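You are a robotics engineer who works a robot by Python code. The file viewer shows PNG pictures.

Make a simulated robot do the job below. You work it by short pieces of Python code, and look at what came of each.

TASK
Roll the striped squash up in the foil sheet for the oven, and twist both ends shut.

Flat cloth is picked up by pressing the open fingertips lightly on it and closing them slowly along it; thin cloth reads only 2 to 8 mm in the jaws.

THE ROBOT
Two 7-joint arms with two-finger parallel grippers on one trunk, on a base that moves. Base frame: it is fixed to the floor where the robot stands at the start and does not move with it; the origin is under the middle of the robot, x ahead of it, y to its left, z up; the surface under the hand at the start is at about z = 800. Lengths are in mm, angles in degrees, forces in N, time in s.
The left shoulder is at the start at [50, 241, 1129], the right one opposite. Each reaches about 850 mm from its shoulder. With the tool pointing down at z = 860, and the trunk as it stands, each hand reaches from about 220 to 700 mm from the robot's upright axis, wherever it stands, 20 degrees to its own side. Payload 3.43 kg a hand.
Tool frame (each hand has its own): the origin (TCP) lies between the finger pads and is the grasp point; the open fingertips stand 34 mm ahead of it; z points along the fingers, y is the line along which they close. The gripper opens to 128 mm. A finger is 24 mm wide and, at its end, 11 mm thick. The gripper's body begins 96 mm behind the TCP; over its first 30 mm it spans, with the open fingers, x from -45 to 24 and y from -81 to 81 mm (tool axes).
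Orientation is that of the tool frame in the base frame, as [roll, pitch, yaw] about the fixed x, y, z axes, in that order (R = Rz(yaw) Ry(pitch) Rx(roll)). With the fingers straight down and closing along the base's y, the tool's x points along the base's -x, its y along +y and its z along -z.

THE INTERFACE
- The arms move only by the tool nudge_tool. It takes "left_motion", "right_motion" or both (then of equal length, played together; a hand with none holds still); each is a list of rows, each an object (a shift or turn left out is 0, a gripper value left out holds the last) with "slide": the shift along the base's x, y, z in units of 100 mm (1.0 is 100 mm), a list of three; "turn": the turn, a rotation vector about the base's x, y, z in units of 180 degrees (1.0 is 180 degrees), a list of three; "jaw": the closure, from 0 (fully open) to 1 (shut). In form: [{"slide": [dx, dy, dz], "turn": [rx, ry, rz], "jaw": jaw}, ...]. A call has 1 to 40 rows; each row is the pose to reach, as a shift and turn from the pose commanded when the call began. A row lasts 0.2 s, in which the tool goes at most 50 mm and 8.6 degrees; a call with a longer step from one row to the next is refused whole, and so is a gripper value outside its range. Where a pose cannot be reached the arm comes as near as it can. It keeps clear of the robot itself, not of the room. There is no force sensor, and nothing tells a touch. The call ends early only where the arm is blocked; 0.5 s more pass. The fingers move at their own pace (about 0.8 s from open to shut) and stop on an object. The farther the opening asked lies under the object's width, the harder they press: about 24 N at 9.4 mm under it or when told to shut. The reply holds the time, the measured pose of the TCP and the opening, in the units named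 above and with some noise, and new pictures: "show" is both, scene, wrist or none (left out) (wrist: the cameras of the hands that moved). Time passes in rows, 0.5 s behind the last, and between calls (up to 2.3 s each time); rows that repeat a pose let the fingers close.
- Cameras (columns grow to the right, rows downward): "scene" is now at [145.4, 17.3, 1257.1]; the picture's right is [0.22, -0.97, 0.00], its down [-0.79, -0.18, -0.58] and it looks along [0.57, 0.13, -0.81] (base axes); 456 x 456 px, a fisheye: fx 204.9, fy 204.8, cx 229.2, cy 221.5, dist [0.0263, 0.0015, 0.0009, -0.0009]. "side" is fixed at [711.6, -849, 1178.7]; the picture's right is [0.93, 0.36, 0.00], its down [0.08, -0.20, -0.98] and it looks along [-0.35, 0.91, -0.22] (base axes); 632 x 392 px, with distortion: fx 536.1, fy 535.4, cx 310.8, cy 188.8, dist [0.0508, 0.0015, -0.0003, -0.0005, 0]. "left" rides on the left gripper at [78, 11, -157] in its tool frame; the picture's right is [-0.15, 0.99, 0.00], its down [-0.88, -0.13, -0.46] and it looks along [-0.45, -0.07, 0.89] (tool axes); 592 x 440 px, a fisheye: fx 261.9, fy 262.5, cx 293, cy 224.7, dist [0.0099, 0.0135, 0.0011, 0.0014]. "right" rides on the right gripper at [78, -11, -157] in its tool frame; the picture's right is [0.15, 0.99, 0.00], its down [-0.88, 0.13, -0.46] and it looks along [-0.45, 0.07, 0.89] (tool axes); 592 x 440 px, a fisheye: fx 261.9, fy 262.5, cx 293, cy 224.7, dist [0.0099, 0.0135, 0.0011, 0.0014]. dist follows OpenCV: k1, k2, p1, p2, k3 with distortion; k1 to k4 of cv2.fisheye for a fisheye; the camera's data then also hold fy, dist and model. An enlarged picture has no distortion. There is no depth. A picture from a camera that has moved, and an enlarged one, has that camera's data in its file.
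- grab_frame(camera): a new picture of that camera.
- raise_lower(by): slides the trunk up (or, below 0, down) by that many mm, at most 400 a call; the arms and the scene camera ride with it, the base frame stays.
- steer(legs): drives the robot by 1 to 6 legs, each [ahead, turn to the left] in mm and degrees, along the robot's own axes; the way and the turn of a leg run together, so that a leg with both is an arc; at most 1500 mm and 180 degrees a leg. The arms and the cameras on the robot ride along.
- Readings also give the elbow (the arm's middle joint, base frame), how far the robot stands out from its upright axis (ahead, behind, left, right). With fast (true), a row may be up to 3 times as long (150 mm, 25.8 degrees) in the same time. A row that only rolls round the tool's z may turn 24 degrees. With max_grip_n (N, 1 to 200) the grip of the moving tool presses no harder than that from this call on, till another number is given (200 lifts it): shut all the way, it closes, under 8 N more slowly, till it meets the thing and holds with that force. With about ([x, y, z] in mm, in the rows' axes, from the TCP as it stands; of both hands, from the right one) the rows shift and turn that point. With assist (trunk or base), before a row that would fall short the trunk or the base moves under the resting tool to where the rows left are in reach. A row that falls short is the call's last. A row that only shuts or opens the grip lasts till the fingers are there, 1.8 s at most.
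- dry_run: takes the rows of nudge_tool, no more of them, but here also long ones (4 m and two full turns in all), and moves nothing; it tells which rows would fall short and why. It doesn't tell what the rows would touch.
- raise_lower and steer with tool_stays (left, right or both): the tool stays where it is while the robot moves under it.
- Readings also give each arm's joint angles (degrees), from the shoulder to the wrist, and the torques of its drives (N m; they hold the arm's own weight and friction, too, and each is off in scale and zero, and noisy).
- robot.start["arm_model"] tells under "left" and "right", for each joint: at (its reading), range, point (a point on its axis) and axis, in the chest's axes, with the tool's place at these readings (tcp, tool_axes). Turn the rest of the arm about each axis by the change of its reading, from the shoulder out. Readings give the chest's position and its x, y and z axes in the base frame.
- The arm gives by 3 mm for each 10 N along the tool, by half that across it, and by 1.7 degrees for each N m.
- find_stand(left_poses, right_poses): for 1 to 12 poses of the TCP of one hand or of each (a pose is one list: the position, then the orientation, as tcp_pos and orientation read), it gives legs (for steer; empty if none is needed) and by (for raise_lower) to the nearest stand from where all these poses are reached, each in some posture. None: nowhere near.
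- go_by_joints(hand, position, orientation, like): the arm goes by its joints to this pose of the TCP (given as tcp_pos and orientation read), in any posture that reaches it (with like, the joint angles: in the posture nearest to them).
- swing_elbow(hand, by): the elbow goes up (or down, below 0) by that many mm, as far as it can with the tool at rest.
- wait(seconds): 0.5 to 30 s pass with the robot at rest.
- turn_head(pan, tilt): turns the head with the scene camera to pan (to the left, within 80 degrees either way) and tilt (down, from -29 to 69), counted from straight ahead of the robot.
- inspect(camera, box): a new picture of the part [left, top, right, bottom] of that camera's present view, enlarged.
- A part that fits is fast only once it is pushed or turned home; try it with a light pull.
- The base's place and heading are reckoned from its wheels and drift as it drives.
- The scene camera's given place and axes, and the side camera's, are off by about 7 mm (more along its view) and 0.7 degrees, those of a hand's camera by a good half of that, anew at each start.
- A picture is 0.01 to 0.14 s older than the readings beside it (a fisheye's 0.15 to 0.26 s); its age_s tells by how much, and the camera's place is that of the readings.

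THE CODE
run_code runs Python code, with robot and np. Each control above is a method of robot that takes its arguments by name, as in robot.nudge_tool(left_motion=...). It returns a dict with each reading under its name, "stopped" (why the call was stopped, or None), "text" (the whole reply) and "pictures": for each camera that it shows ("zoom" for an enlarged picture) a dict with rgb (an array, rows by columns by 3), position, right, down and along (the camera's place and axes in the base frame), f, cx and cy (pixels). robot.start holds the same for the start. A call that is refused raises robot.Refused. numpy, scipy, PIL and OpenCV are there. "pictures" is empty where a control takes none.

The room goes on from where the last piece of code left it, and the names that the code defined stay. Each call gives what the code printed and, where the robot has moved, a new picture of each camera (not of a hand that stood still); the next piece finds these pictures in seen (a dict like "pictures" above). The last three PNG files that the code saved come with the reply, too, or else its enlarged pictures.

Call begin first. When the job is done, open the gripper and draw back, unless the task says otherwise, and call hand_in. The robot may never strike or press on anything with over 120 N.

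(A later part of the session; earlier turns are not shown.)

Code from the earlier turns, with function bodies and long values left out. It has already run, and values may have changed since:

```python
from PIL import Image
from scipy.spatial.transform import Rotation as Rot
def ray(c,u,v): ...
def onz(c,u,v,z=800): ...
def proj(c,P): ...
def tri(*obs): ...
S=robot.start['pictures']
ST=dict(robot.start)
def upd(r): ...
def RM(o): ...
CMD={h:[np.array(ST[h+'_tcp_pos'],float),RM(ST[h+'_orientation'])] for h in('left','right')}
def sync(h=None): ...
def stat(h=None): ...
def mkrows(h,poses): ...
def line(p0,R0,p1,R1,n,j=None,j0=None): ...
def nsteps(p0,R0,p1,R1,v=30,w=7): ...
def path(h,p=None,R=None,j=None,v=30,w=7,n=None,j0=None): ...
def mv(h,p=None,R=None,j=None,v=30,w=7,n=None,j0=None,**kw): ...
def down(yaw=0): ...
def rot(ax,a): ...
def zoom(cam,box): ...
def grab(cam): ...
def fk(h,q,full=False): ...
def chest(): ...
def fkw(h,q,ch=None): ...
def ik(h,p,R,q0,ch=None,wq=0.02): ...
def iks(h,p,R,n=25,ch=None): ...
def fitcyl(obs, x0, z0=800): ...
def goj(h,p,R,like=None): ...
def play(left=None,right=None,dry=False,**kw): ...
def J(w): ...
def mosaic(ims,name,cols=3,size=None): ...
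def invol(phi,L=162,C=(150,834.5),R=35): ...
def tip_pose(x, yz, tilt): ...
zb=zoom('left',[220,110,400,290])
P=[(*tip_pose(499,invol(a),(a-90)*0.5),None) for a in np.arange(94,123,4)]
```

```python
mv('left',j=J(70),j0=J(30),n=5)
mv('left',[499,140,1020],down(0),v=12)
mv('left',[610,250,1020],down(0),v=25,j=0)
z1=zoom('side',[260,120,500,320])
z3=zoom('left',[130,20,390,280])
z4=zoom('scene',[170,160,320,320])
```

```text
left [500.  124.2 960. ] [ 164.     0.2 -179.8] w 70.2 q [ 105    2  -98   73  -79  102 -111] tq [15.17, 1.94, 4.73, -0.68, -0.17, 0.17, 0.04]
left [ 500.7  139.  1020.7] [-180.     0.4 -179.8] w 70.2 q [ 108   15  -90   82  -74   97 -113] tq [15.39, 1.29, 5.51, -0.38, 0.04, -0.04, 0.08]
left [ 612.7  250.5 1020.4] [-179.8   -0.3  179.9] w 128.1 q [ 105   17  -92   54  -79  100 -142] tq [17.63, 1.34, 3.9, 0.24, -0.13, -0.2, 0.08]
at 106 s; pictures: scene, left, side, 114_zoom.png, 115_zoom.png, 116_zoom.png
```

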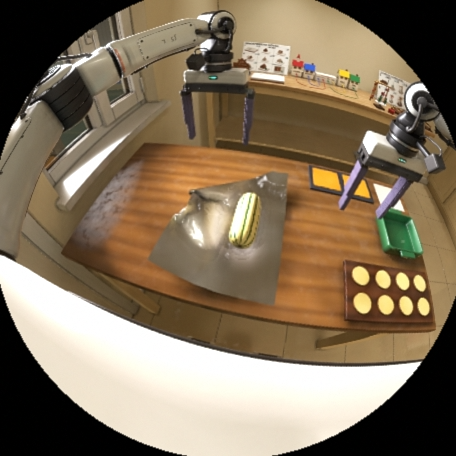

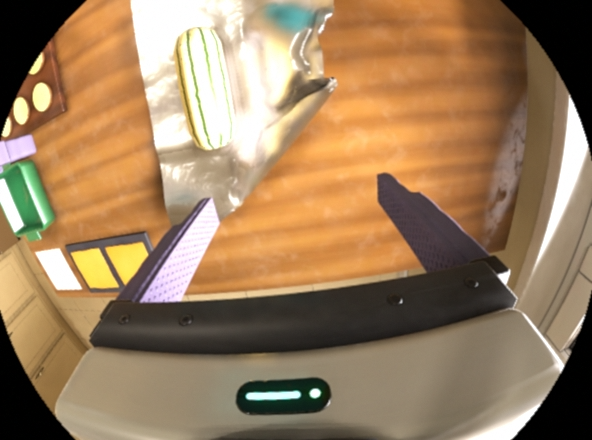

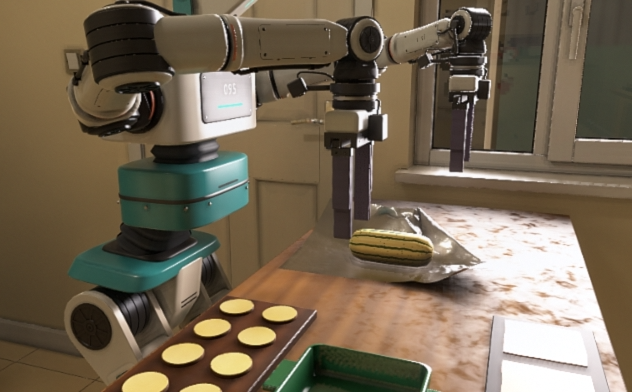

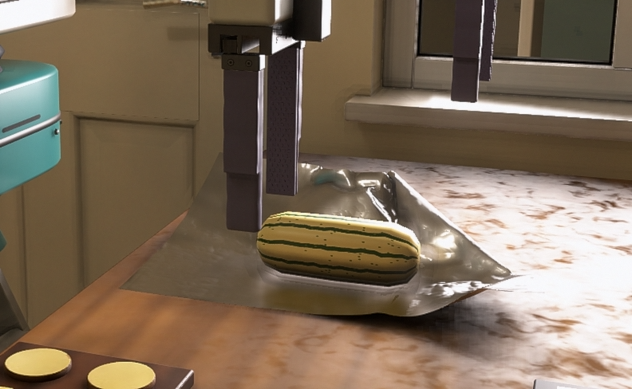

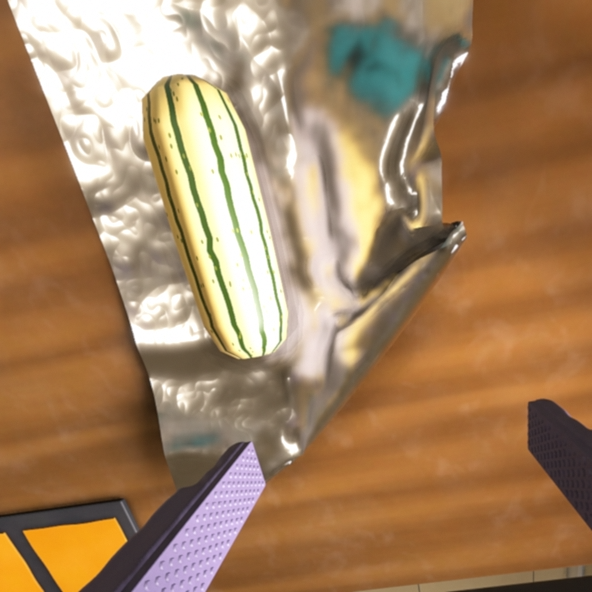

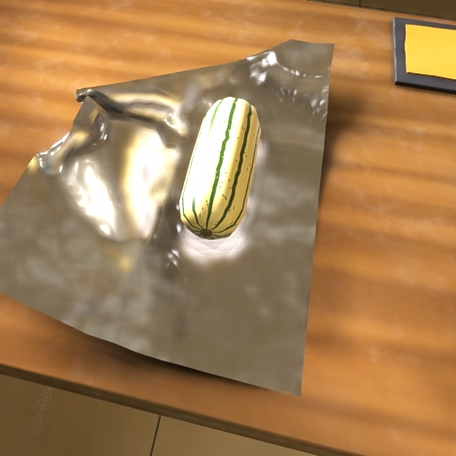

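```python
cA=z3;cB=z1;cC=z4
print('A',tri((z3,465,224),(z4,78,91),(z1,392,172)))
print('B',tri((z3,290,465),(z4,291,40),(z1,511,273)))
sc=seen['scene']
print('near-left corner',tri((sc,149,258),(z1,222,152)))
def track(h,poses,q0=None,ch=None,show=True):
    q=np.array(ST[h+'_joint angles'] if q0 is None else q0,float);out=[]
    for p,R,*_ in poses:
        q,e=ik(h,p,R,q,ch);pts=fkw(h,q,ch)[2];out.append((q,e,pts))
        if show: print(np.array(p),np.round(q).astype(int),'err %.1f'%e,'elb',pts[3],'wr',pts[5])
    return out
_=track('left',path('left',[540,390,930],rot('x',-55)*down(0),n=4))
```

```text
A (array([523.2, 310.8, 883. ]), [7.6, 8.2, 6.8])
B (array([677.7, 128.8, 847. ]), [28.5, 32.9, 13.2])
near-left corner (array([318.7, 329.2, 880.2]), [4.9, 4.9])
[592.5 285.  997.5] [ 100   33  -87   69  -74   92 -143] err 0.0 elb [ 341.3  496.3 1170.1] wr [ 592.5  341.1 1226.7]
[575. 320. 975.] [  93   46  -83   74  -67   86 -151] err 0.0 elb [ 304.8  551.5 1135.9] wr [ 575.   429.  1184.3]
[557.5 355.  952.5] [  84   55  -78   74  -56   82 -163] err 0.0 elb [ 267.4  585.7 1105.2] wr [ 557.5  510.6 1129.9]
[540. 390. 930.] [  55   54  -41   69  -61   92 -170] err 0.0 elb [ 242.2  584.7 1023.9] wr [ 540.   583.3 1065.4]
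at 106 s; pictures: none, as the robot has not moved
```

```python
mv('left',[600,400,930],rot('x',-42)*down(0),v=20)
z3=zoom('left',[110,20,370,280])
```

```text
left [599.9 400.7 929.2] [-138.    -0.2 -179.7] w 128.1 q [  71   43  -52   51  -74   97 -172] tq [15.92, 2.6, 3.76, 3.74, 0.67, -0.18, 0.09]
at 109 s; pictures: scene, left, side, 119_zoom.png
```

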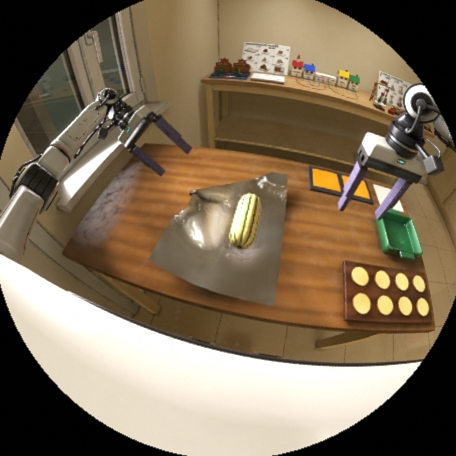

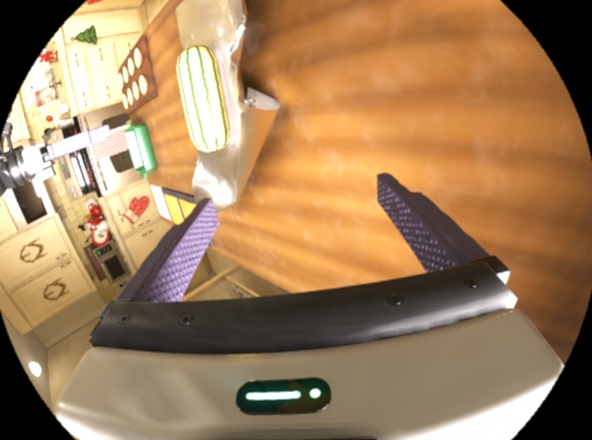

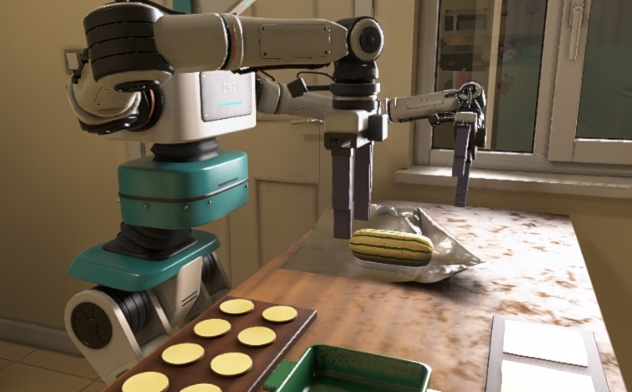

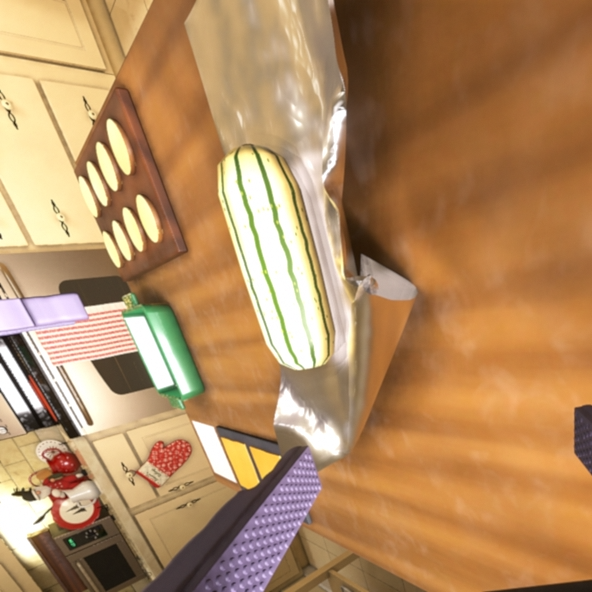

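```python
cD=z3
print('wall bottom',onz(cD,416,292),onz(cD,362,255),onz(cD,375,400),onz(cD,350,452))
print('A',tri((cA,465,226),(cD,366,286)))
def frame(z,x):
    z=np.array(z,float);z/=np.linalg.norm(z);x=np.array(x,float);x-=z*(x@z);x/=np.linalg.norm(x)
    return Rot.from_matrix(np.c_[x,np.cross(z,x),z])
def dirv(az,el): return np.array([np.cos(np.radians(az))*np.cos(np.radians(el)),np.sin(np.radians(az))*np.cos(np.radians(el)),np.sin(np.radians(el))])
Rg=frame(dirv(-50,-25),[0,0,1])
for o in iks('left',[520,320,850],Rg,n=30)[:10]: print(o)
```

```text
wall bottom [527.6 274.8 800. ] [495.6 220.5 800. ] [615.9 196.8 800. ] [682.  129.3 800. ]
A (array([517.9, 313.1, 877.2]), [1.7, 1.7])
(33.540760195217544, array([ 12.5,  66.1, -31.5, 110.5, 105.3, -25.4, 131.1]), array([119.5, 621.4, 997. ]))
(33.540401100636075, array([  0.5,  29.7,   6.1, 110.5,  77.6, -63.7, 132.4]), array([ 96.8, 497.5, 857.3]))
(33.540025744957006, array([  8.6,  63.1, -25.5, 110.5, 101.3, -28.8, 132.9]), array([113.8, 614.7, 981.6]))
(33.53862842019569, array([ 25. ,  71.5, -48.3, 110.5, 116.5, -18.6, 124.2]), array([ 133.1,  631.7, 1029.1]))
(33.53610483562994, array([   4. ,   13.6,   16.9,  110.5, -112. ,   79.9,  -52.8]), array([115.4, 420.6, 827.4]))
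(33.530660846380144, array([  1.8,  52. , -11.3, 110.5, -88.6,  40.7, -44.8]), array([ 99.7, 584.1, 932.3]))
(33.52904678275044, array([  9.9,  64.2, -27.6, 110.5, -77.3,  27.6, -47.7]), array([115.8, 617.2, 987.1]))
(33.527683969229386, array([ 14.4,  67.3, -34.3, 110.5, -72.9,  24. , -49.9]), array([ 122. ,  623.9, 1003.4]))
(33.5271095197739, array([ 20.7,  70.2, -42.9, 110.5, -67.2,  20.4, -53.3]), array([ 129.1,  629.3, 1020.2]))
(33.527039956405076, array([ 15.7,  68. , -36.1, 110.5, -71.7,  23.2, -50.5]), array([ 123.6,  625.3, 1007.3]))
at 109 s; pictures: none, as the robot has not moved
```

```python
def ony(c,u,v,y):
    o,d=ray(c,u,v);return o+d*(y-o[1])/d[1]
print('handle',ony(S['side'],331,125,750),ony(S['side'],295,122,700))
A=np.array([520,311,878.]);B=np.array([685,125,815.]);ax=(B-A)/np.linalg.norm(B-A);print(ax*100)
def about(p,R,c,axis,ang):
    Q=Rot.from_rotvec(np.array(axis)*np.radians(ang));return np.array(c)+Q.apply(np.array(p)-c),Q*R
Rg=frame(dirv(-50,-32),[0,0,1])
tip=np.array([548,266,826.]);pg=tip-34*Rg.apply([0,0,1]);print(pg)
seq=[(pg-70*Rg.apply([0,0,1]),Rg),(pg,Rg)]+[about(pg,Rg,A,ax,a) for a in (30,60,90,120,150)]
sol=iks('left',*seq[0],n=60)
for o in sorted(sol,key=lambda o:-o[2][2])[:14]: print(o)
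```

```text
handle [ 169.   750.  1005.3] [  67.5  700.  1015.7]
[ 64.3 -72.5 -24.6]
[529.5 288.1 844. ]
(2.000000000013216, array([117.5,  -7.4, 145. , 119.3, -67. , -87.2,  18.7]), array([ 358. ,  315.9, 1253.4]))
(6.1651840365192925, array([114. , -12. , 140.8, 119.3, -63.7, -92.6,  21.2]), array([ 362.4,  292.4, 1235.5]))
(4.886738575961964, array([ 108.1,  -18.1,  134.1,  119.3,  -58.5, -100.1,   25.4]), array([ 365.4,  261.6, 1205.2]))
(19.83837534554808, array([ -46.2,  113.4,   11.6,  119.3,   44.3,   10.1, -142.4]), array([ 178.6,  625.8, 1199. ]))
(2.0000000000006004, array([ 104.7,  -21. ,  130.4,  119.3,  -55.6, -103.8,   27.8]), array([ 365.4,  247.4, 1188. ]))
(2.0000000000007994, array([ 104.7,  -21. ,  130.4,  119.3,  -55.6, -103.8,   27.8]), array([ 365.4,  247.4, 1188. ]))
(2.0000000000002913, array([ 104.7,  -21. ,  130.4,  119.3,  -55.6, -103.8,   27.8]), array([ 365.4,  247.4, 1188. ]))
(2.000000000000007, array([ 104.7,  -21. ,  130.4,  119.3,  124.4,  103.8, -152.1]), array([ 365.4,  247.4, 1187.9]))
(2.0000000000000284, array([ 104.7,  -21. ,  130.3,  119.3,  124.4,  103.8, -152.1]), array([ 365.4,  247.4, 1187.9]))
(3.3095166136627654, array([ 116.4,   78.5, -143.7,  119.3,  -44.2,   10.1,  -60.3]), array([ 146.3,  644. , 1143.6]))
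(24.673536686774696, array([  84.3,   82.5, -108. ,  119.3,  115.2,  -15.6,  137.1]), array([ 132.1,  647.2, 1113.4]))
(24.661877228981268, array([  82.8,   82.5, -106.4,  119.3,  -65.3,   15.8,  -42.6]), array([ 131.7,  647.3, 1112.4]))
(24.673971477421446, array([ 73.1,  82.8, -96. , 119.3, 112.2, -17. , 139.3]), array([ 129.1,  647.4, 1106.3]))
(24.65925334297519, array([ 66.1,  82.8, -88.5, 119.3, -69.4,  17.8, -39.6]), array([ 127.3,  647.4, 1102.1]))
at 109 s; pictures: none, as the robot has not moved
```

```python
Rg=frame(dirv(-52,-24),[0,0,1])
tip=np.array([550,258,826.]);pg=tip-34*Rg.apply([0,0,1]);print(pg)
pre=pg-80*Rg.apply([0,0,1])
seq=[(pre,Rg),(pg,Rg)]+[about(pg,Rg,A,ax,a) for a in (30,60,90,120,150)]
for q0 in ([0,35,0,115,-100,60,-45],[0,35,0,115,80,-60,135]):
    _=track('left',seq,q0);print()
```

```text
[530.9 282.5 839.8]
[485.9 340.1 872.4] [ -6  37  11 115 -93  62 -49] err 0.0 elb [ 66.8 532.  879.9] wr [353.2 510.  968.4]
[530.9 282.5 839.8] [   3   30   -2  108 -103   59  -47] err 0.0 elb [111.2 494.5 857.1] wr [398.2 452.4 935.9]
[543.  293.6 838.5] [   3   33   -4  109 -107   52  -73] err 0.0 elb [108.  507.6 864.6] wr [394.1 448.7 935.8]
[555.3 302.3 845.3] [   2   36   -7  110 -110   43  -98] err 0.0 elb [105.2 521.1 873.3] wr [390.1 446.1 933.2]
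[564.5 306.  858.4] [   2   39  -10  110 -108   34 -127] err 0.0 elb [104.1 536.1 884.5] wr [387.3 445.2 928.5]
[568.2 303.9 874.4] [   3   42  -13  109 -100   26 -162] err 0.0 elb [104.8 547.4 894.2] wr [386.4 446.2 923.2]
[565.4 296.5 888.8] [  30   66  -58  108 -127   -8 -145] err 0.1 elb [ 155.1  617.8 1006.6] wr [387.7 448.9 918.6]

[485.9 340.1 872.4] [ -6  37  11 115  87 -62 131] err 0.0 elb [ 66.8 532.1 879.9] wr [353.2 510.  968.4]
[530.9 282.5 839.8] [  3  30  -2 108  77 -59 133] err 0.0 elb [111.2 494.5 857.1] wr [398.2 452.4 935.9]
[543.  293.6 838.5] [  3  33  -4 109  73 -52 107] err 0.0 elb [108.  507.6 864.6] wr [394.1 448.7 935.8]
[555.3 302.3 845.3] [  2  36  -7 110  70 -43  82] err 0.0 elb [105.2 521.1 873.3] wr [390.1 446.1 933.1]
[564.5 306.  858.4] [  2  39 -10 110  72 -34  53] err 0.0 elb [104.1 536.  884.5] wr [387.3 445.2 928.5]
[568.2 303.9 874.4] [  3  42 -13 109  80 -26  18] err 0.0 elb [104.2 544.9 891.9] wr [386.4 446.2 923.2]
[565.4 296.5 888.8] [  2  38  -9 108  91 -29 -24] err 0.0 elb [100.8 529.7 879.2] wr [387.7 448.9 918.6]
at 109 s; pictures: none, as the robot has not moved
```

```python
mv('left',[560,360,1020],rot('x',-30)*down(0),v=20,j=J(60))
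pu=np.array([500,330,1010.])
q,e=ik('left',pu,Rg,[0,37,5,115,87,-62,131]);print(q,e,fkw('left',q)[2][3])
goj('left',pu,Rg,like=q);print(ST['left_elbow'],ST['stands out'])
```

```text
left [ 561.9  359.4 1020.5] [-149.7    0.2 -179.7] w 60.7 q [  78   45  -50   74  -80  104 -149] tq [14.23, 1.53, 5.08, 2.5, 0.52, -0.36, 0.02]
[ 11.8  47.1   9.4 121.8  89.4 -68.7 154.6] 0.006179537847363807 [136.3 571.8 927.6]
left [ 499.2  327.8 1010.8] [178.6 -65.7 -50.9] w 60.7 q [ 10  71  -3 122 104 -45 152] tq [8.05, 10.81, 5.16, 2.31, 0.38, 0.66, 0.04]
[112.6, 634.0, 1028.1] [527.0, 280.0, 604.0, 512.0]
at 117 s; pictures: scene, left, side
```

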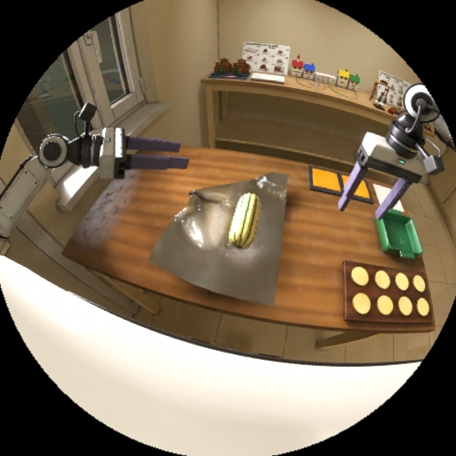

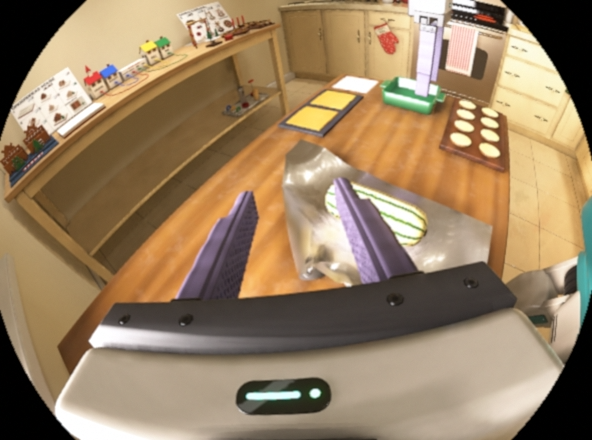

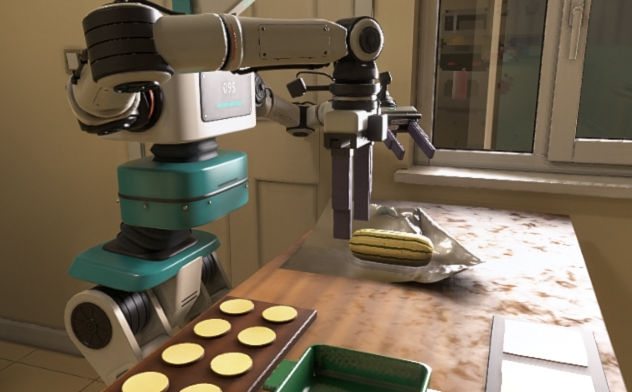

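```python
r=upd(robot.swing_elbow(hand='left',by=-120));print(ST['left_elbow'],ST['stands out'],r['stopped']);stat('left')
z1=zoom('side',[260,70,400,170])
r=robot.turn_head(pan=80,tilt=25);upd(r);h1=r['pictures']['scene']
Image.fromarray(h1['rgb']).resize((912,912)).save('a.png')
Image.fromarray(z1['rgb']).save('b.png')
r=robot.turn_head(pan=10,tilt=52);upd(r)
```

```text
[151.5, 541.5, 899.2] [529.0, 280.0, 507.0, 511.0] None
left [ 499.5  330.  1010.5] [179.9 -65.9 -52.1] w 60.7 q [ 14  39  13 122  85 -78 154] tq [8.69, 6.95, 2.62, 4.25, 0.34, 0.78, 0.09]
at 122 s; pictures: scene, side, a.png, b.png
```

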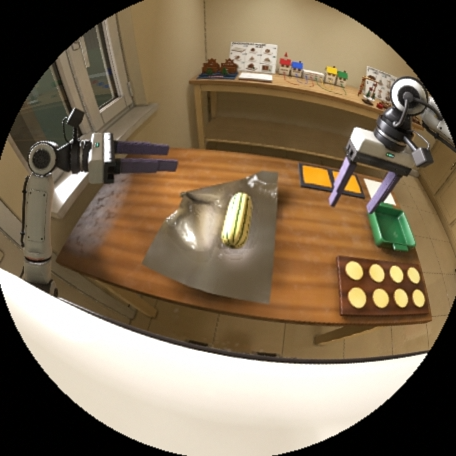

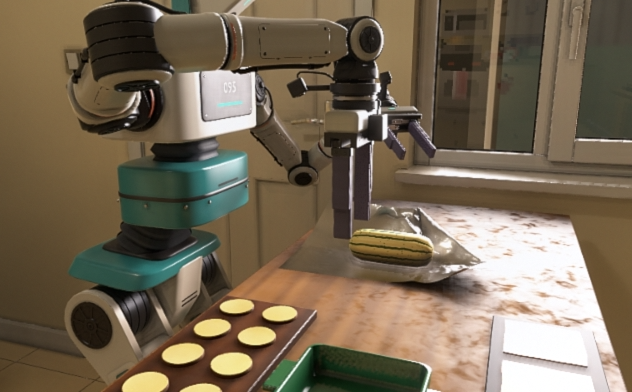

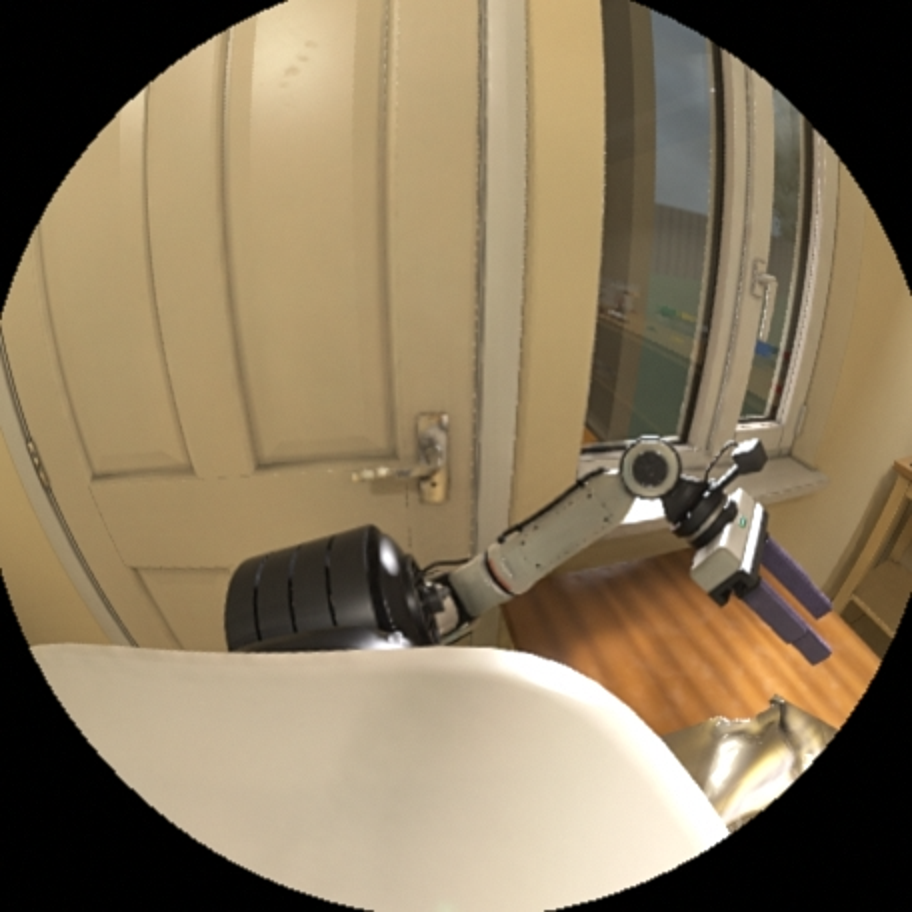

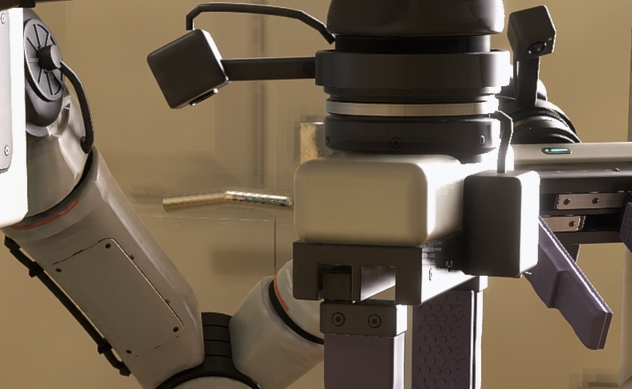

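```python
print('handle tip',tri((h1,177,238),(z1,165,203)))
pre2=pg-100*Rg.apply([0,0,1])
mv('left',[pre2[0],pre2[1]+15,950],Rg,v=15);print(ST['left_elbow'])
mv('left',pre2+[0,15,0],Rg,v=15);print(ST['left_elbow'])
z3=zoom('left',[190,90,410,310])
```

```text
handle tip (array([  47.7,  722.3, 1013.3]), [2.4, 2.4])
left [473.3 369.  949.8] [179.8 -66.1 -52.1] w 60.7 q [  0  36  22 120  89 -77 140] tq [6.4, 7.25, 2.69, 5.18, 0.52, 0.62, 0.09]
[90.7, 529.7, 878.9]
left [472.6 370.3 879.5] [179.8 -66.  -52. ] w 60.7 q [ -6  30  21 114  87 -74 128] tq [5.58, 6.91, 2.76, 6.09, 0.65, 0.52, 0.09]
[66.3, 505.8, 858.3]
at 125 s; pictures: scene, left, side, 131_zoom.png
```

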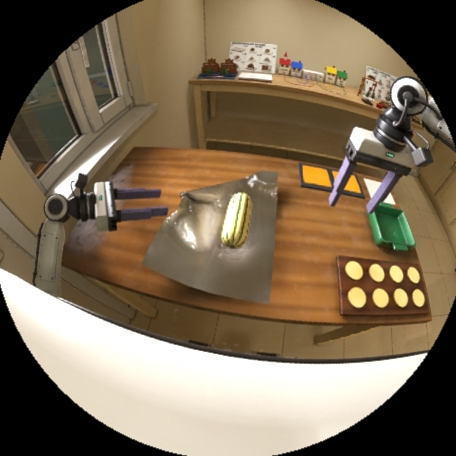

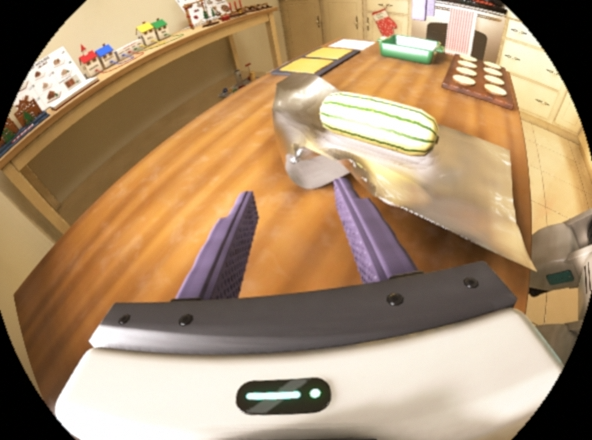

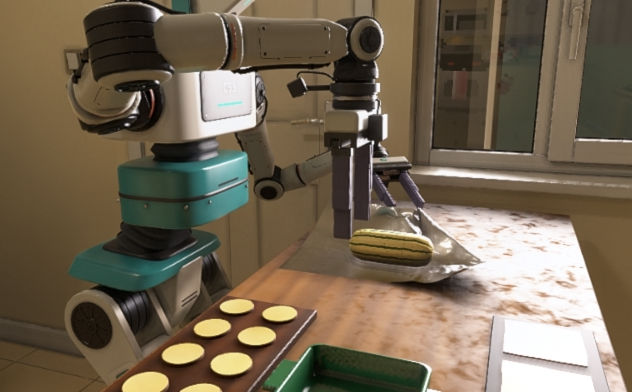

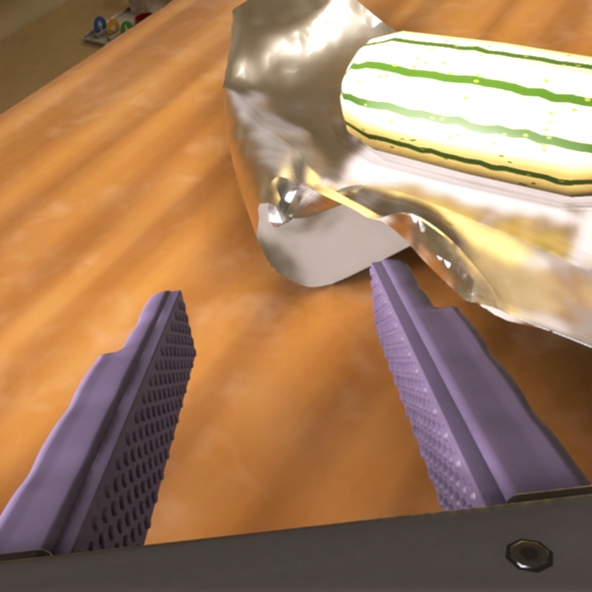

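```python
cE=z3
print(onz(cE,310,287),onz(cE,410,247))
print('A',tri((cE,283,205),(cD,366,286),(cA,465,226)))
for pe in [(258,208),(258,235),(272,265),(295,284)]:
    best=min(((tri((cE,*pe),(cD,*pd))) for pd in [(378+t*38,283+t*12) for t in np.linspace(0,1,20)]),key=lambda a:a[1][0]);print(pe,best)
print(proj(cE,[tip,pg,pre]))
```

```text
[532.6 270.3 800. ] [501.3 221.3 800. ]
A (array([516.5, 310.3, 878.8]), [5.7, 4.4, 2.5])
(258, 208) (array([519.6, 315.9, 877.6]), [5.6, 5.6])
(258, 235) (array([519.2, 316.5, 871.9]), [0.8, 0.8])
(272, 265) (array([523.3, 306.7, 848.6]), [0.2, 0.2])
(295, 284) (array([527.4, 288.5, 819.9]), [0.1, 0.1])
[[289.3 223. ]
 [291.1 241.2]
 [297.5 305.7]]
at 125 s; pictures: none, as the robot has not moved
```

```python
Rg=frame(dirv(-50,-24),[0,0,1])
tip=np.array([550,267,824.]);zt=Rg.apply([0,0,1]);pg=tip-34*zt
mv('left',pg-75*zt,Rg,j=J(44),v=10)
mv('left',pg,Rg,v=8)
a=zoom('left',[190,90,410,310])['rgb']
mv('left',j=1,j0=J(44),n=8);mv('left',j=1,n=2)
b=zoom('left',[190,90,410,310])['rgb']
mosaic([a,b],'a.png',2);print(ST['left_elbow'])
```

```text
left [486.2 343.2 868.7] [179.8 -65.9 -49.9] w 44.5 q [ -5  27  16 116  80 -70 131] tq [5.5, 5.61, 2.23, 6.37, 0.67, 0.57, 0.06]
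left [529.7 289.9 838.4] [179.8 -65.9 -49.9] w 44.5 q [  2  22   5 109  71 -65 131] tq [7.44, 4.13, 1.64, 6.92, 0.56, 0.58, 0.09]
left [529.8 289.7 838.4] [179.8 -65.9 -49.9] w 1.7 q [  2  22   5 109  71 -65 131] tq [7.69, 4.33, 1.8, 6.71, 0.68, 0.52, 0.05]
left [529.8 289.7 838.4] [179.8 -65.9 -49.9] w 1.7 q [  2  22   5 109  71 -65 131] tq [7.62, 4.38, 1.77, 6.66, 0.66, 0.51, 0.05]
[108.2, 459.4, 839.6]
at 132 s; pictures: scene, left, side, a.png
```

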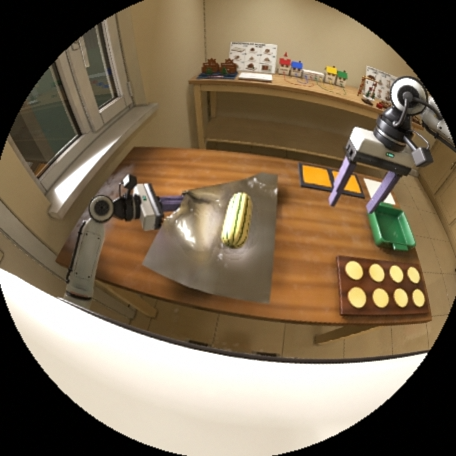

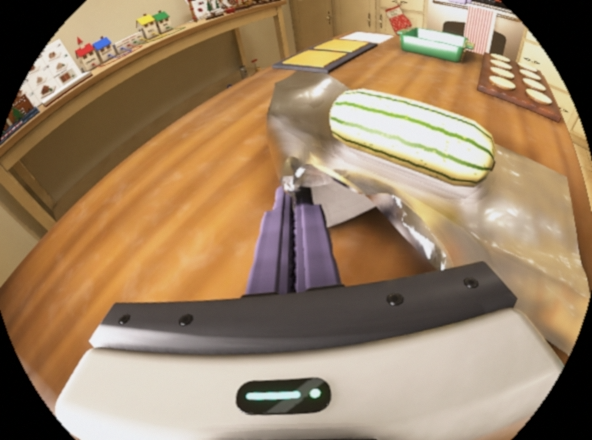

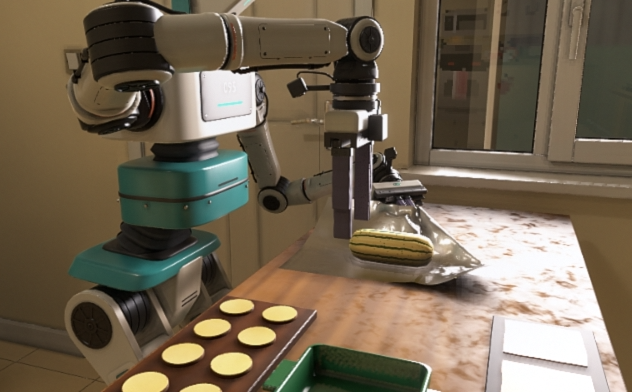

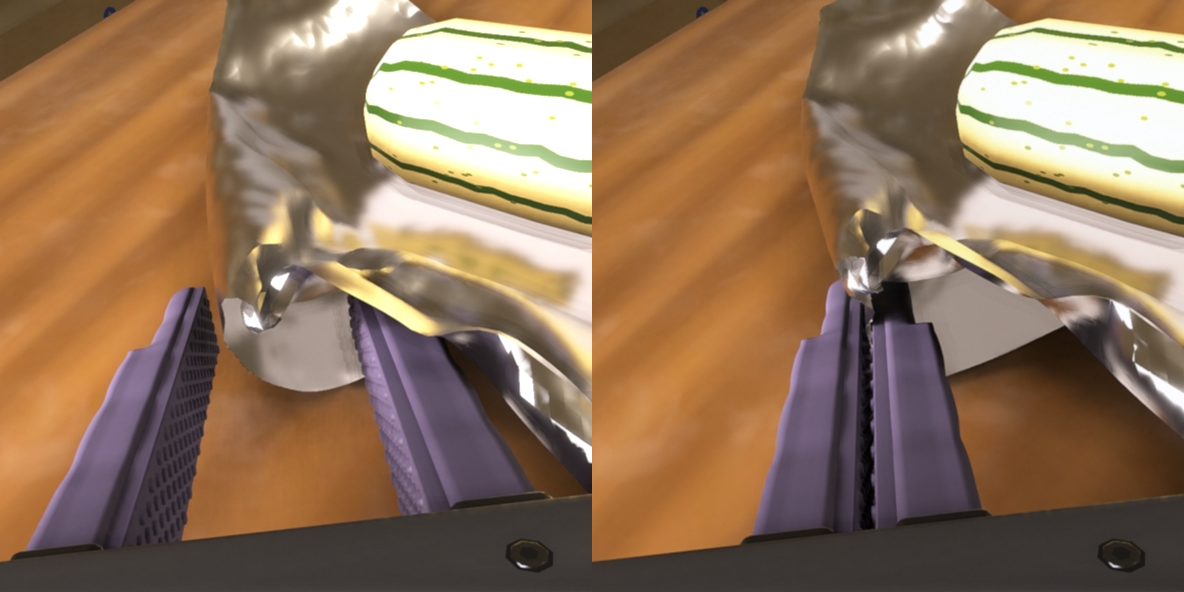

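```python
A=np.array([518,311,878.]);B=np.array([690,122,825.]);ax=(B-A)/np.linalg.norm(B-A)
def unf(a):
    p,R=about(pg,Rg,A,ax,a);s=min(a/70,1)
    return p+np.array([0,-14,22])*s+np.array([8,0,0])*min(a/120,1),R,None
play(left=[unf(a) for a in np.arange(4,81,4)]);stat('left');print(ST['left_elbow'])
z4=zoom('scene',[130,150,300,320])
```

```text
left [566.3 298.9 883.3] [-105.8   -6.1 -123.6] w 1.7 q [  2  31  -4 114  62 -40  68] tq [7.13, 4.43, 3.01, 6.75, 0.21, 0.7, 0.07]
[101.8, 500.7, 859.8]
at 136 s; pictures: scene, left, side, 141_zoom.png
```

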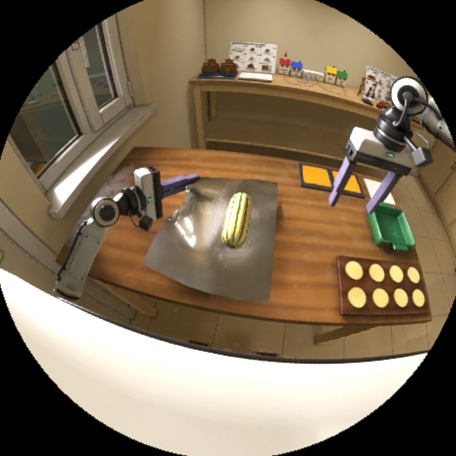

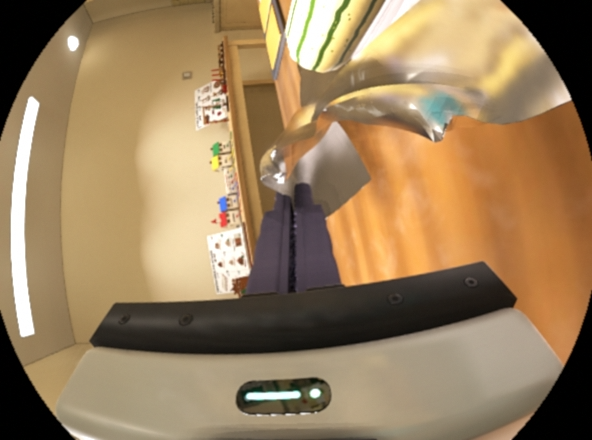

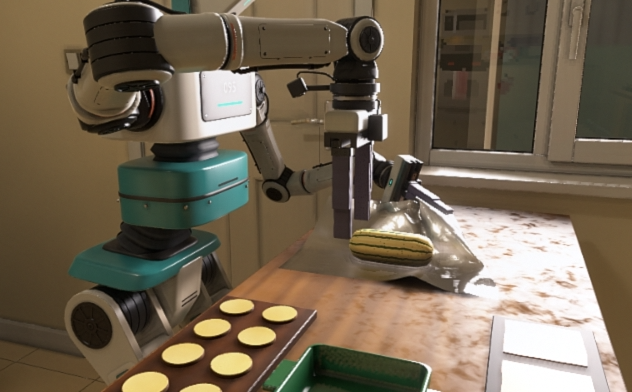

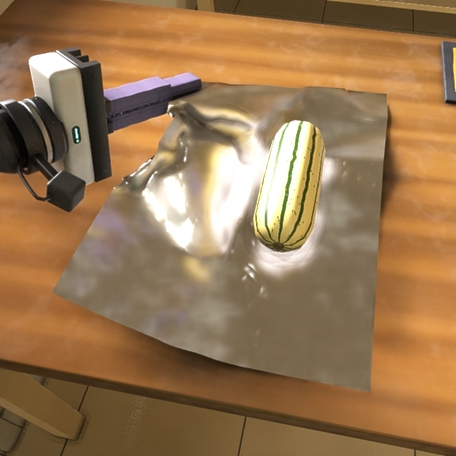

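```python
p0,R0=CMD['left']
R1=Rot.from_rotvec(ax*np.radians(55))*R0
print(R1.as_matrix().T*100)
p1=np.array([592,298,895.])
_=track('left',[(p1,R1)])
mv('left',p1,R1,v=4,w=4);print(ST['left_elbow'])
z4=zoom('scene',[130,140,300,320])
z1=zoom('side',[300,150,520,320])
```

```text
[[-45.8 -50.6 -73.1]
 [ 40.5  61.3 -67.8]
 [ 79.1 -60.7  -7.6]]
[592. 298. 895.] [  4  26  -3 104  84 -34 -11] err 0.0 elb [113.8 478.8 849.7] wr [405.3 441.2 913. ]
left [592.5 298.8 894.6] [ -96.3   47.3 -132. ] w 1.7 q [  6  38 -14 105  93 -21 -11] tq [9.05, 6.08, 3.69, 6.64, 0.2, 0.65, 0.05]
[118.8, 530.0, 885.8]
at 140 s; pictures: scene, left, side, 144_zoom.png, 145_zoom.png
```

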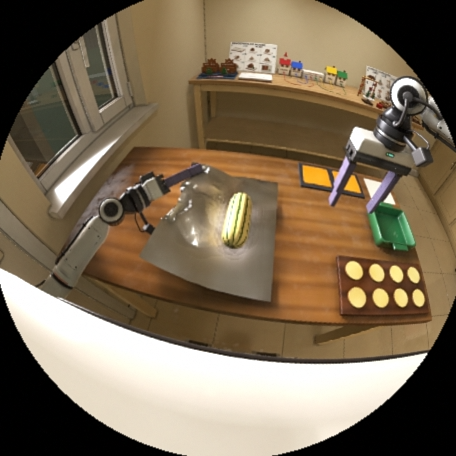

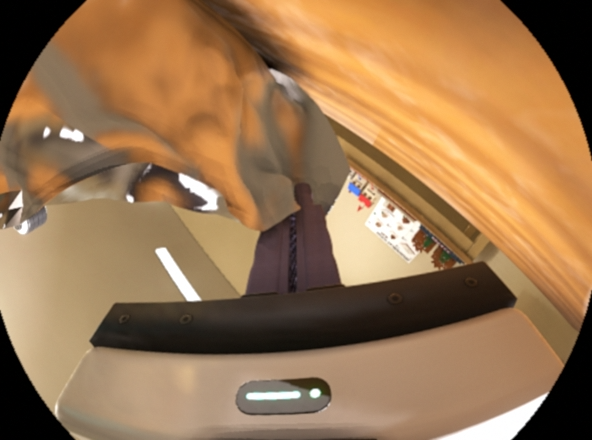

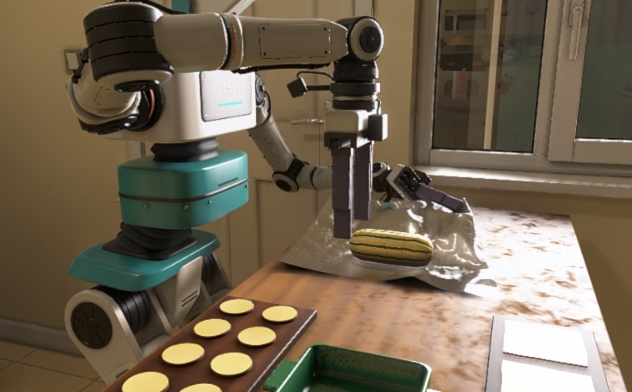

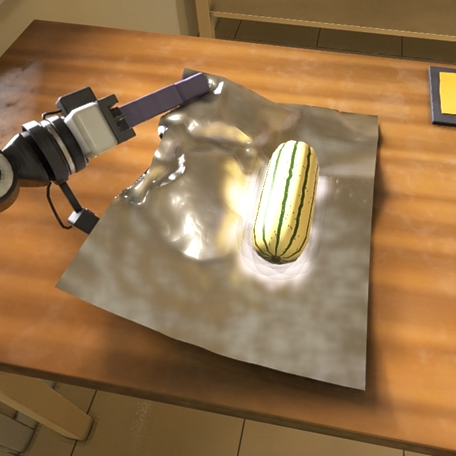

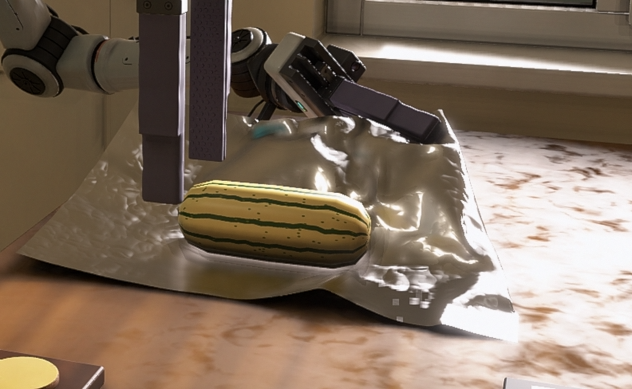

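```python
mv('left',j=J(30),j0=1,n=5)
p0,R0=CMD['left']
mv('left',p0-75*R0.apply([0,0,1])+[0,15,10],v=10)
R2=frame(dirv(-40,-30),[0,0,1])
mv('left',[570,370,930],R2,v=10,w=7);print(ST['left_elbow'])
z4=zoom('scene',[130,140,300,320])
z1=zoom('side',[300,150,520,320])
z3=zoom('left',[190,60,450,320])
```

```text
left [592.5 298.8 894.9] [ -96.4   47.  -132. ] w 29.5 q [  6  38 -14 105  93 -21 -11] tq [8.45, 5.71, 3.83, 6.42, 0.27, 0.54, 0.05]
left [532.  358.1 910.2] [ -96.5   47.1 -132.2] w 29.5 q [-11  42   3 113 107 -28 -20] tq [6.2, 6.71, 4.01, 5.68, 0.48, 0.3, 0.0]
left [569.8 370.5 929.6] [179.1 -60.  -39.4] w 29.5 q [ 19  18  17 110  59 -88 145] tq [10.23, 5.23, 0.79, 5.93, 0.55, 0.61, -0.01]
[188.5, 445.1, 859.8]
at 150 s; pictures: scene, left, side, 150_zoom.png, 151_zoom.png, 152_zoom.png
```

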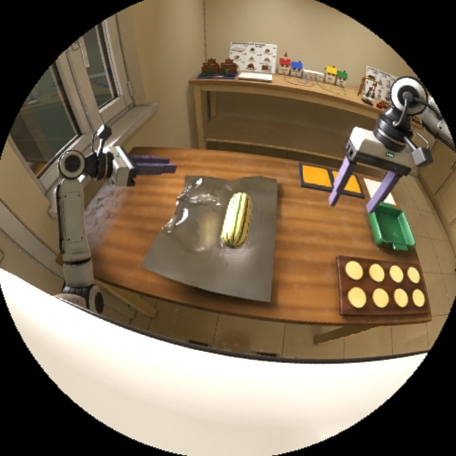

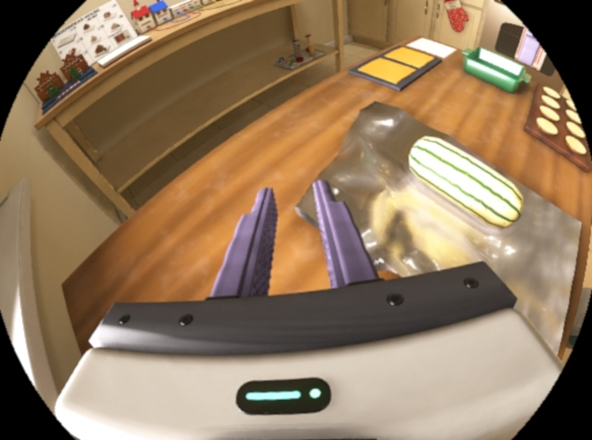

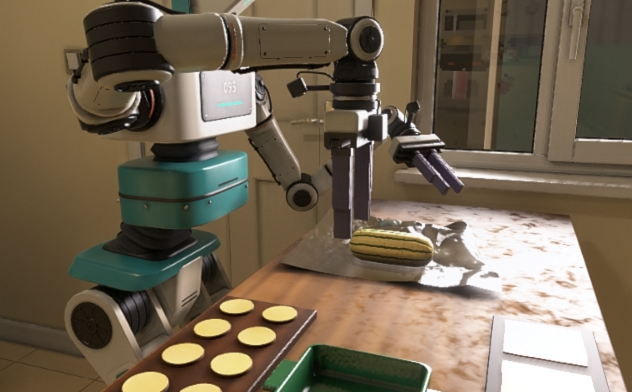

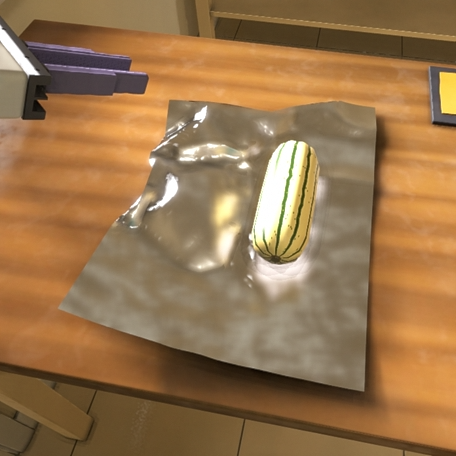

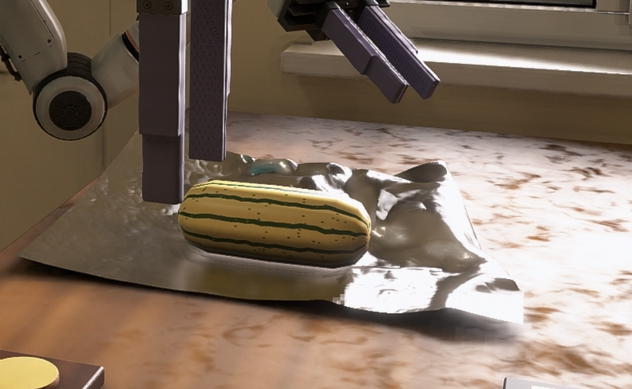

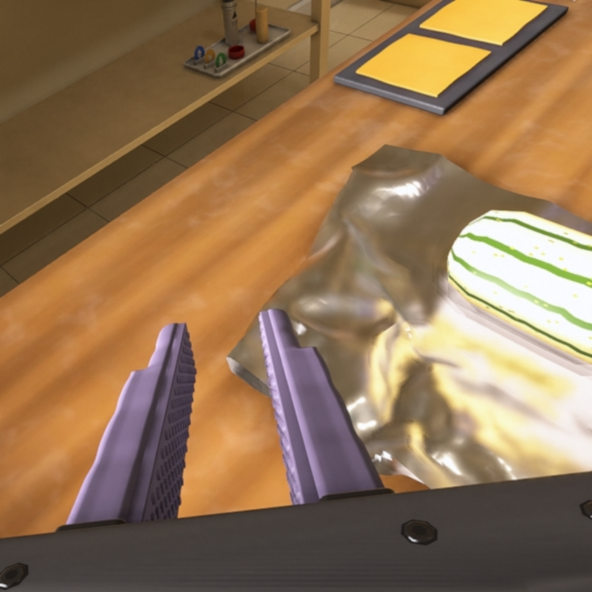

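```python
cS=z4;cSd=z1
r=upd(robot.swing_elbow(hand='left',by=40));print(ST['left_elbow'])
R2=frame(dirv(-62,-22),[0,0,1])
_=track('left',[([530,395,880],R2)])
mv('left',[530,395,880],R2,v=12,w=4,j=0);print(ST['left_elbow'],ST['stands out'])
z3=zoom('left',[190,40,470,320])
```

```text
[158.0, 536.5, 897.6]
[530 395 880] [ 12  34  13  91  95 -83 115] err 0.0 elb [147.7 520.4 881.4] wr [427.3 588.2 968.5]
left [527.5 394.6 880.8] [-180.   -67.9  -61.9] w 127.9 q [ 11  38  10  92  98 -79 115] tq [8.93, 8.57, 2.99, 6.01, 0.81, 0.38, 0.1]
[136.7, 533.7, 891.6] [586.0, 280.0, 537.0, 511.0]
at 153 s; pictures: scene, left, side, 156_zoom.png
```

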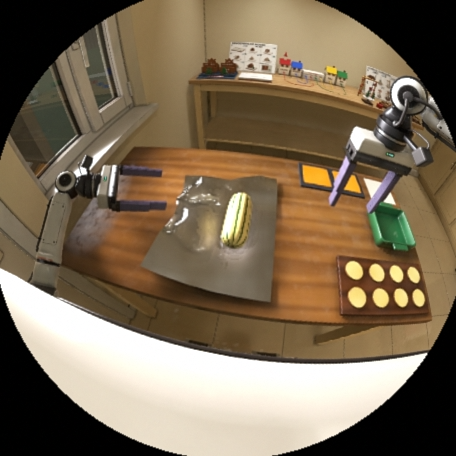

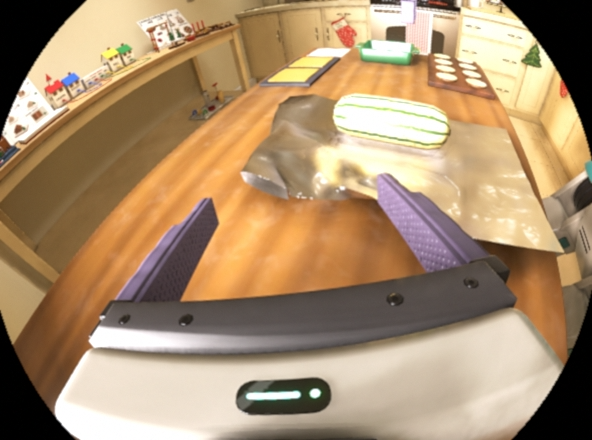

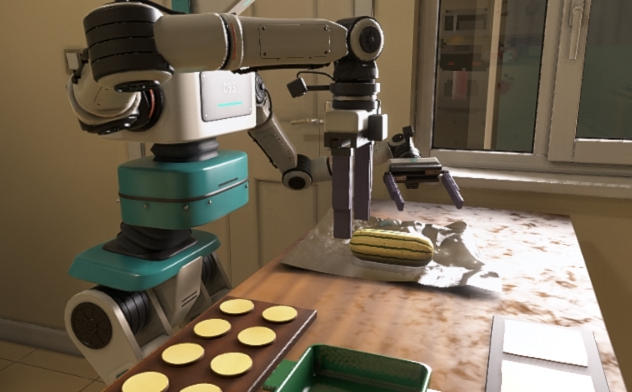

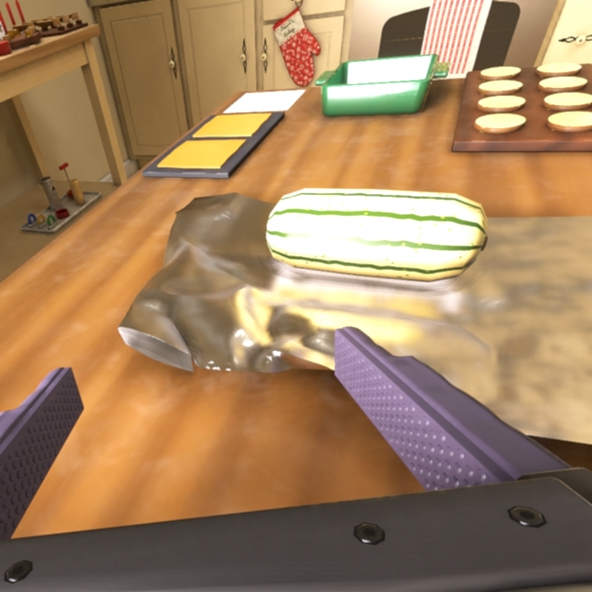

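```python
cF=z3;cFf=seen['left'];sc=seen['scene']
print('far corner',tri((cF,119,329),(cS,169,100)),tri((cF,119,329),(cSd,443,161)))
print('edge',tri((cF,192,368),(cS,150,160)), tri((cF,262,368),(cS,150,160)))
print('near corner',tri((cFf,564,254),(cS,58,307)))
print('right near',onz(cS,364,391),onz(cFf,507,128),tri((cS,364,391),(cSd,20,257)))
print('right far',tri((cS,376,107),(cSd,523,293),(cF,176,211)))
print('squash stem',tri((cF,486,240),(cS,277,259)))
print(fitcyl([(cF,310,189),(cF,450,194),(cF,310,272),(cF,435,281)],[150,0,33]))
print(fitcyl([(cS,264,170),(cS,253,228),(cS,319,172),(cS,310,235)],[150,0,33]))
```

```text
far corner (array([621.5, 334.1, 863.1]), [6.4, 6.4]) (array([622.7, 329.4, 853.5]), [0.5, 0.5])
edge (array([557.1, 340. , 835.6]), [10.4, 10.4]) (array([525.4, 330.6, 850.1]), [4.3, 4.3])
near corner (array([317.8, 344.2, 867.7]), [3.1, 3.1])
right near [316.6  46.2 800. ] [278.5  -9.1 800. ] (array([309.4,  47. , 814.1]), [3.1, 3.1])
right far (array([713.1,  65.1, 822.2]), [12.6, 11.2, 15.7])
squash stem (array([416.6, 152.4, 845.4]), [4.5, 4.5])
(np.float64(143.1391520581999), np.float64(2.942734818228932), np.float64(32.53549736878987), array([ 0.9, -0.9,  0.7, -0.7]))
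(np.float64(155.98878119342297), np.float64(1.4201192234521873), np.float64(33.64703664724255), array([ 1. , -1. ,  0.9, -0.9]))
at 153 s; pictures: none, as the robot has not moved
```

```python
z_=dirv(-60,-14)
R3=Rot.from_rotvec(z_*np.radians(95))*frame(z_,[0,0,1])
print(R3.as_matrix().T*100)
_=track('left',[([590,405,880],R3)])
mv('left',[585,405,885],R3,v=10,w=6,j=J(70));print(ST['left_elbow'],ST['stands out'])
z3=zoom('left',[180,60,440,320])
```

```text
[[-87.3 -48.   -8.5]
 [ -4.5  25.2 -96.7]
 [ 48.5 -84.  -24.2]]
[590 405 880] [ 22  30  10  74  97 -82  10] err 0.0 elb [195.7 504.3 889. ] wr [475.5 603.3 937.1]
left [585.1 404.9 884.3] [-104.     4.9 -151.3] w 70.2 q [ 22  31  11  75  98 -82  11] tq [11.22, 7.15, 1.9, 6.33, 0.9, 0.19, 0.09]
[191.3, 505.7, 889.1] [588.0, 280.0, 553.0, 511.0]
at 156 s; pictures: scene, left, side, 159_zoom.png
```

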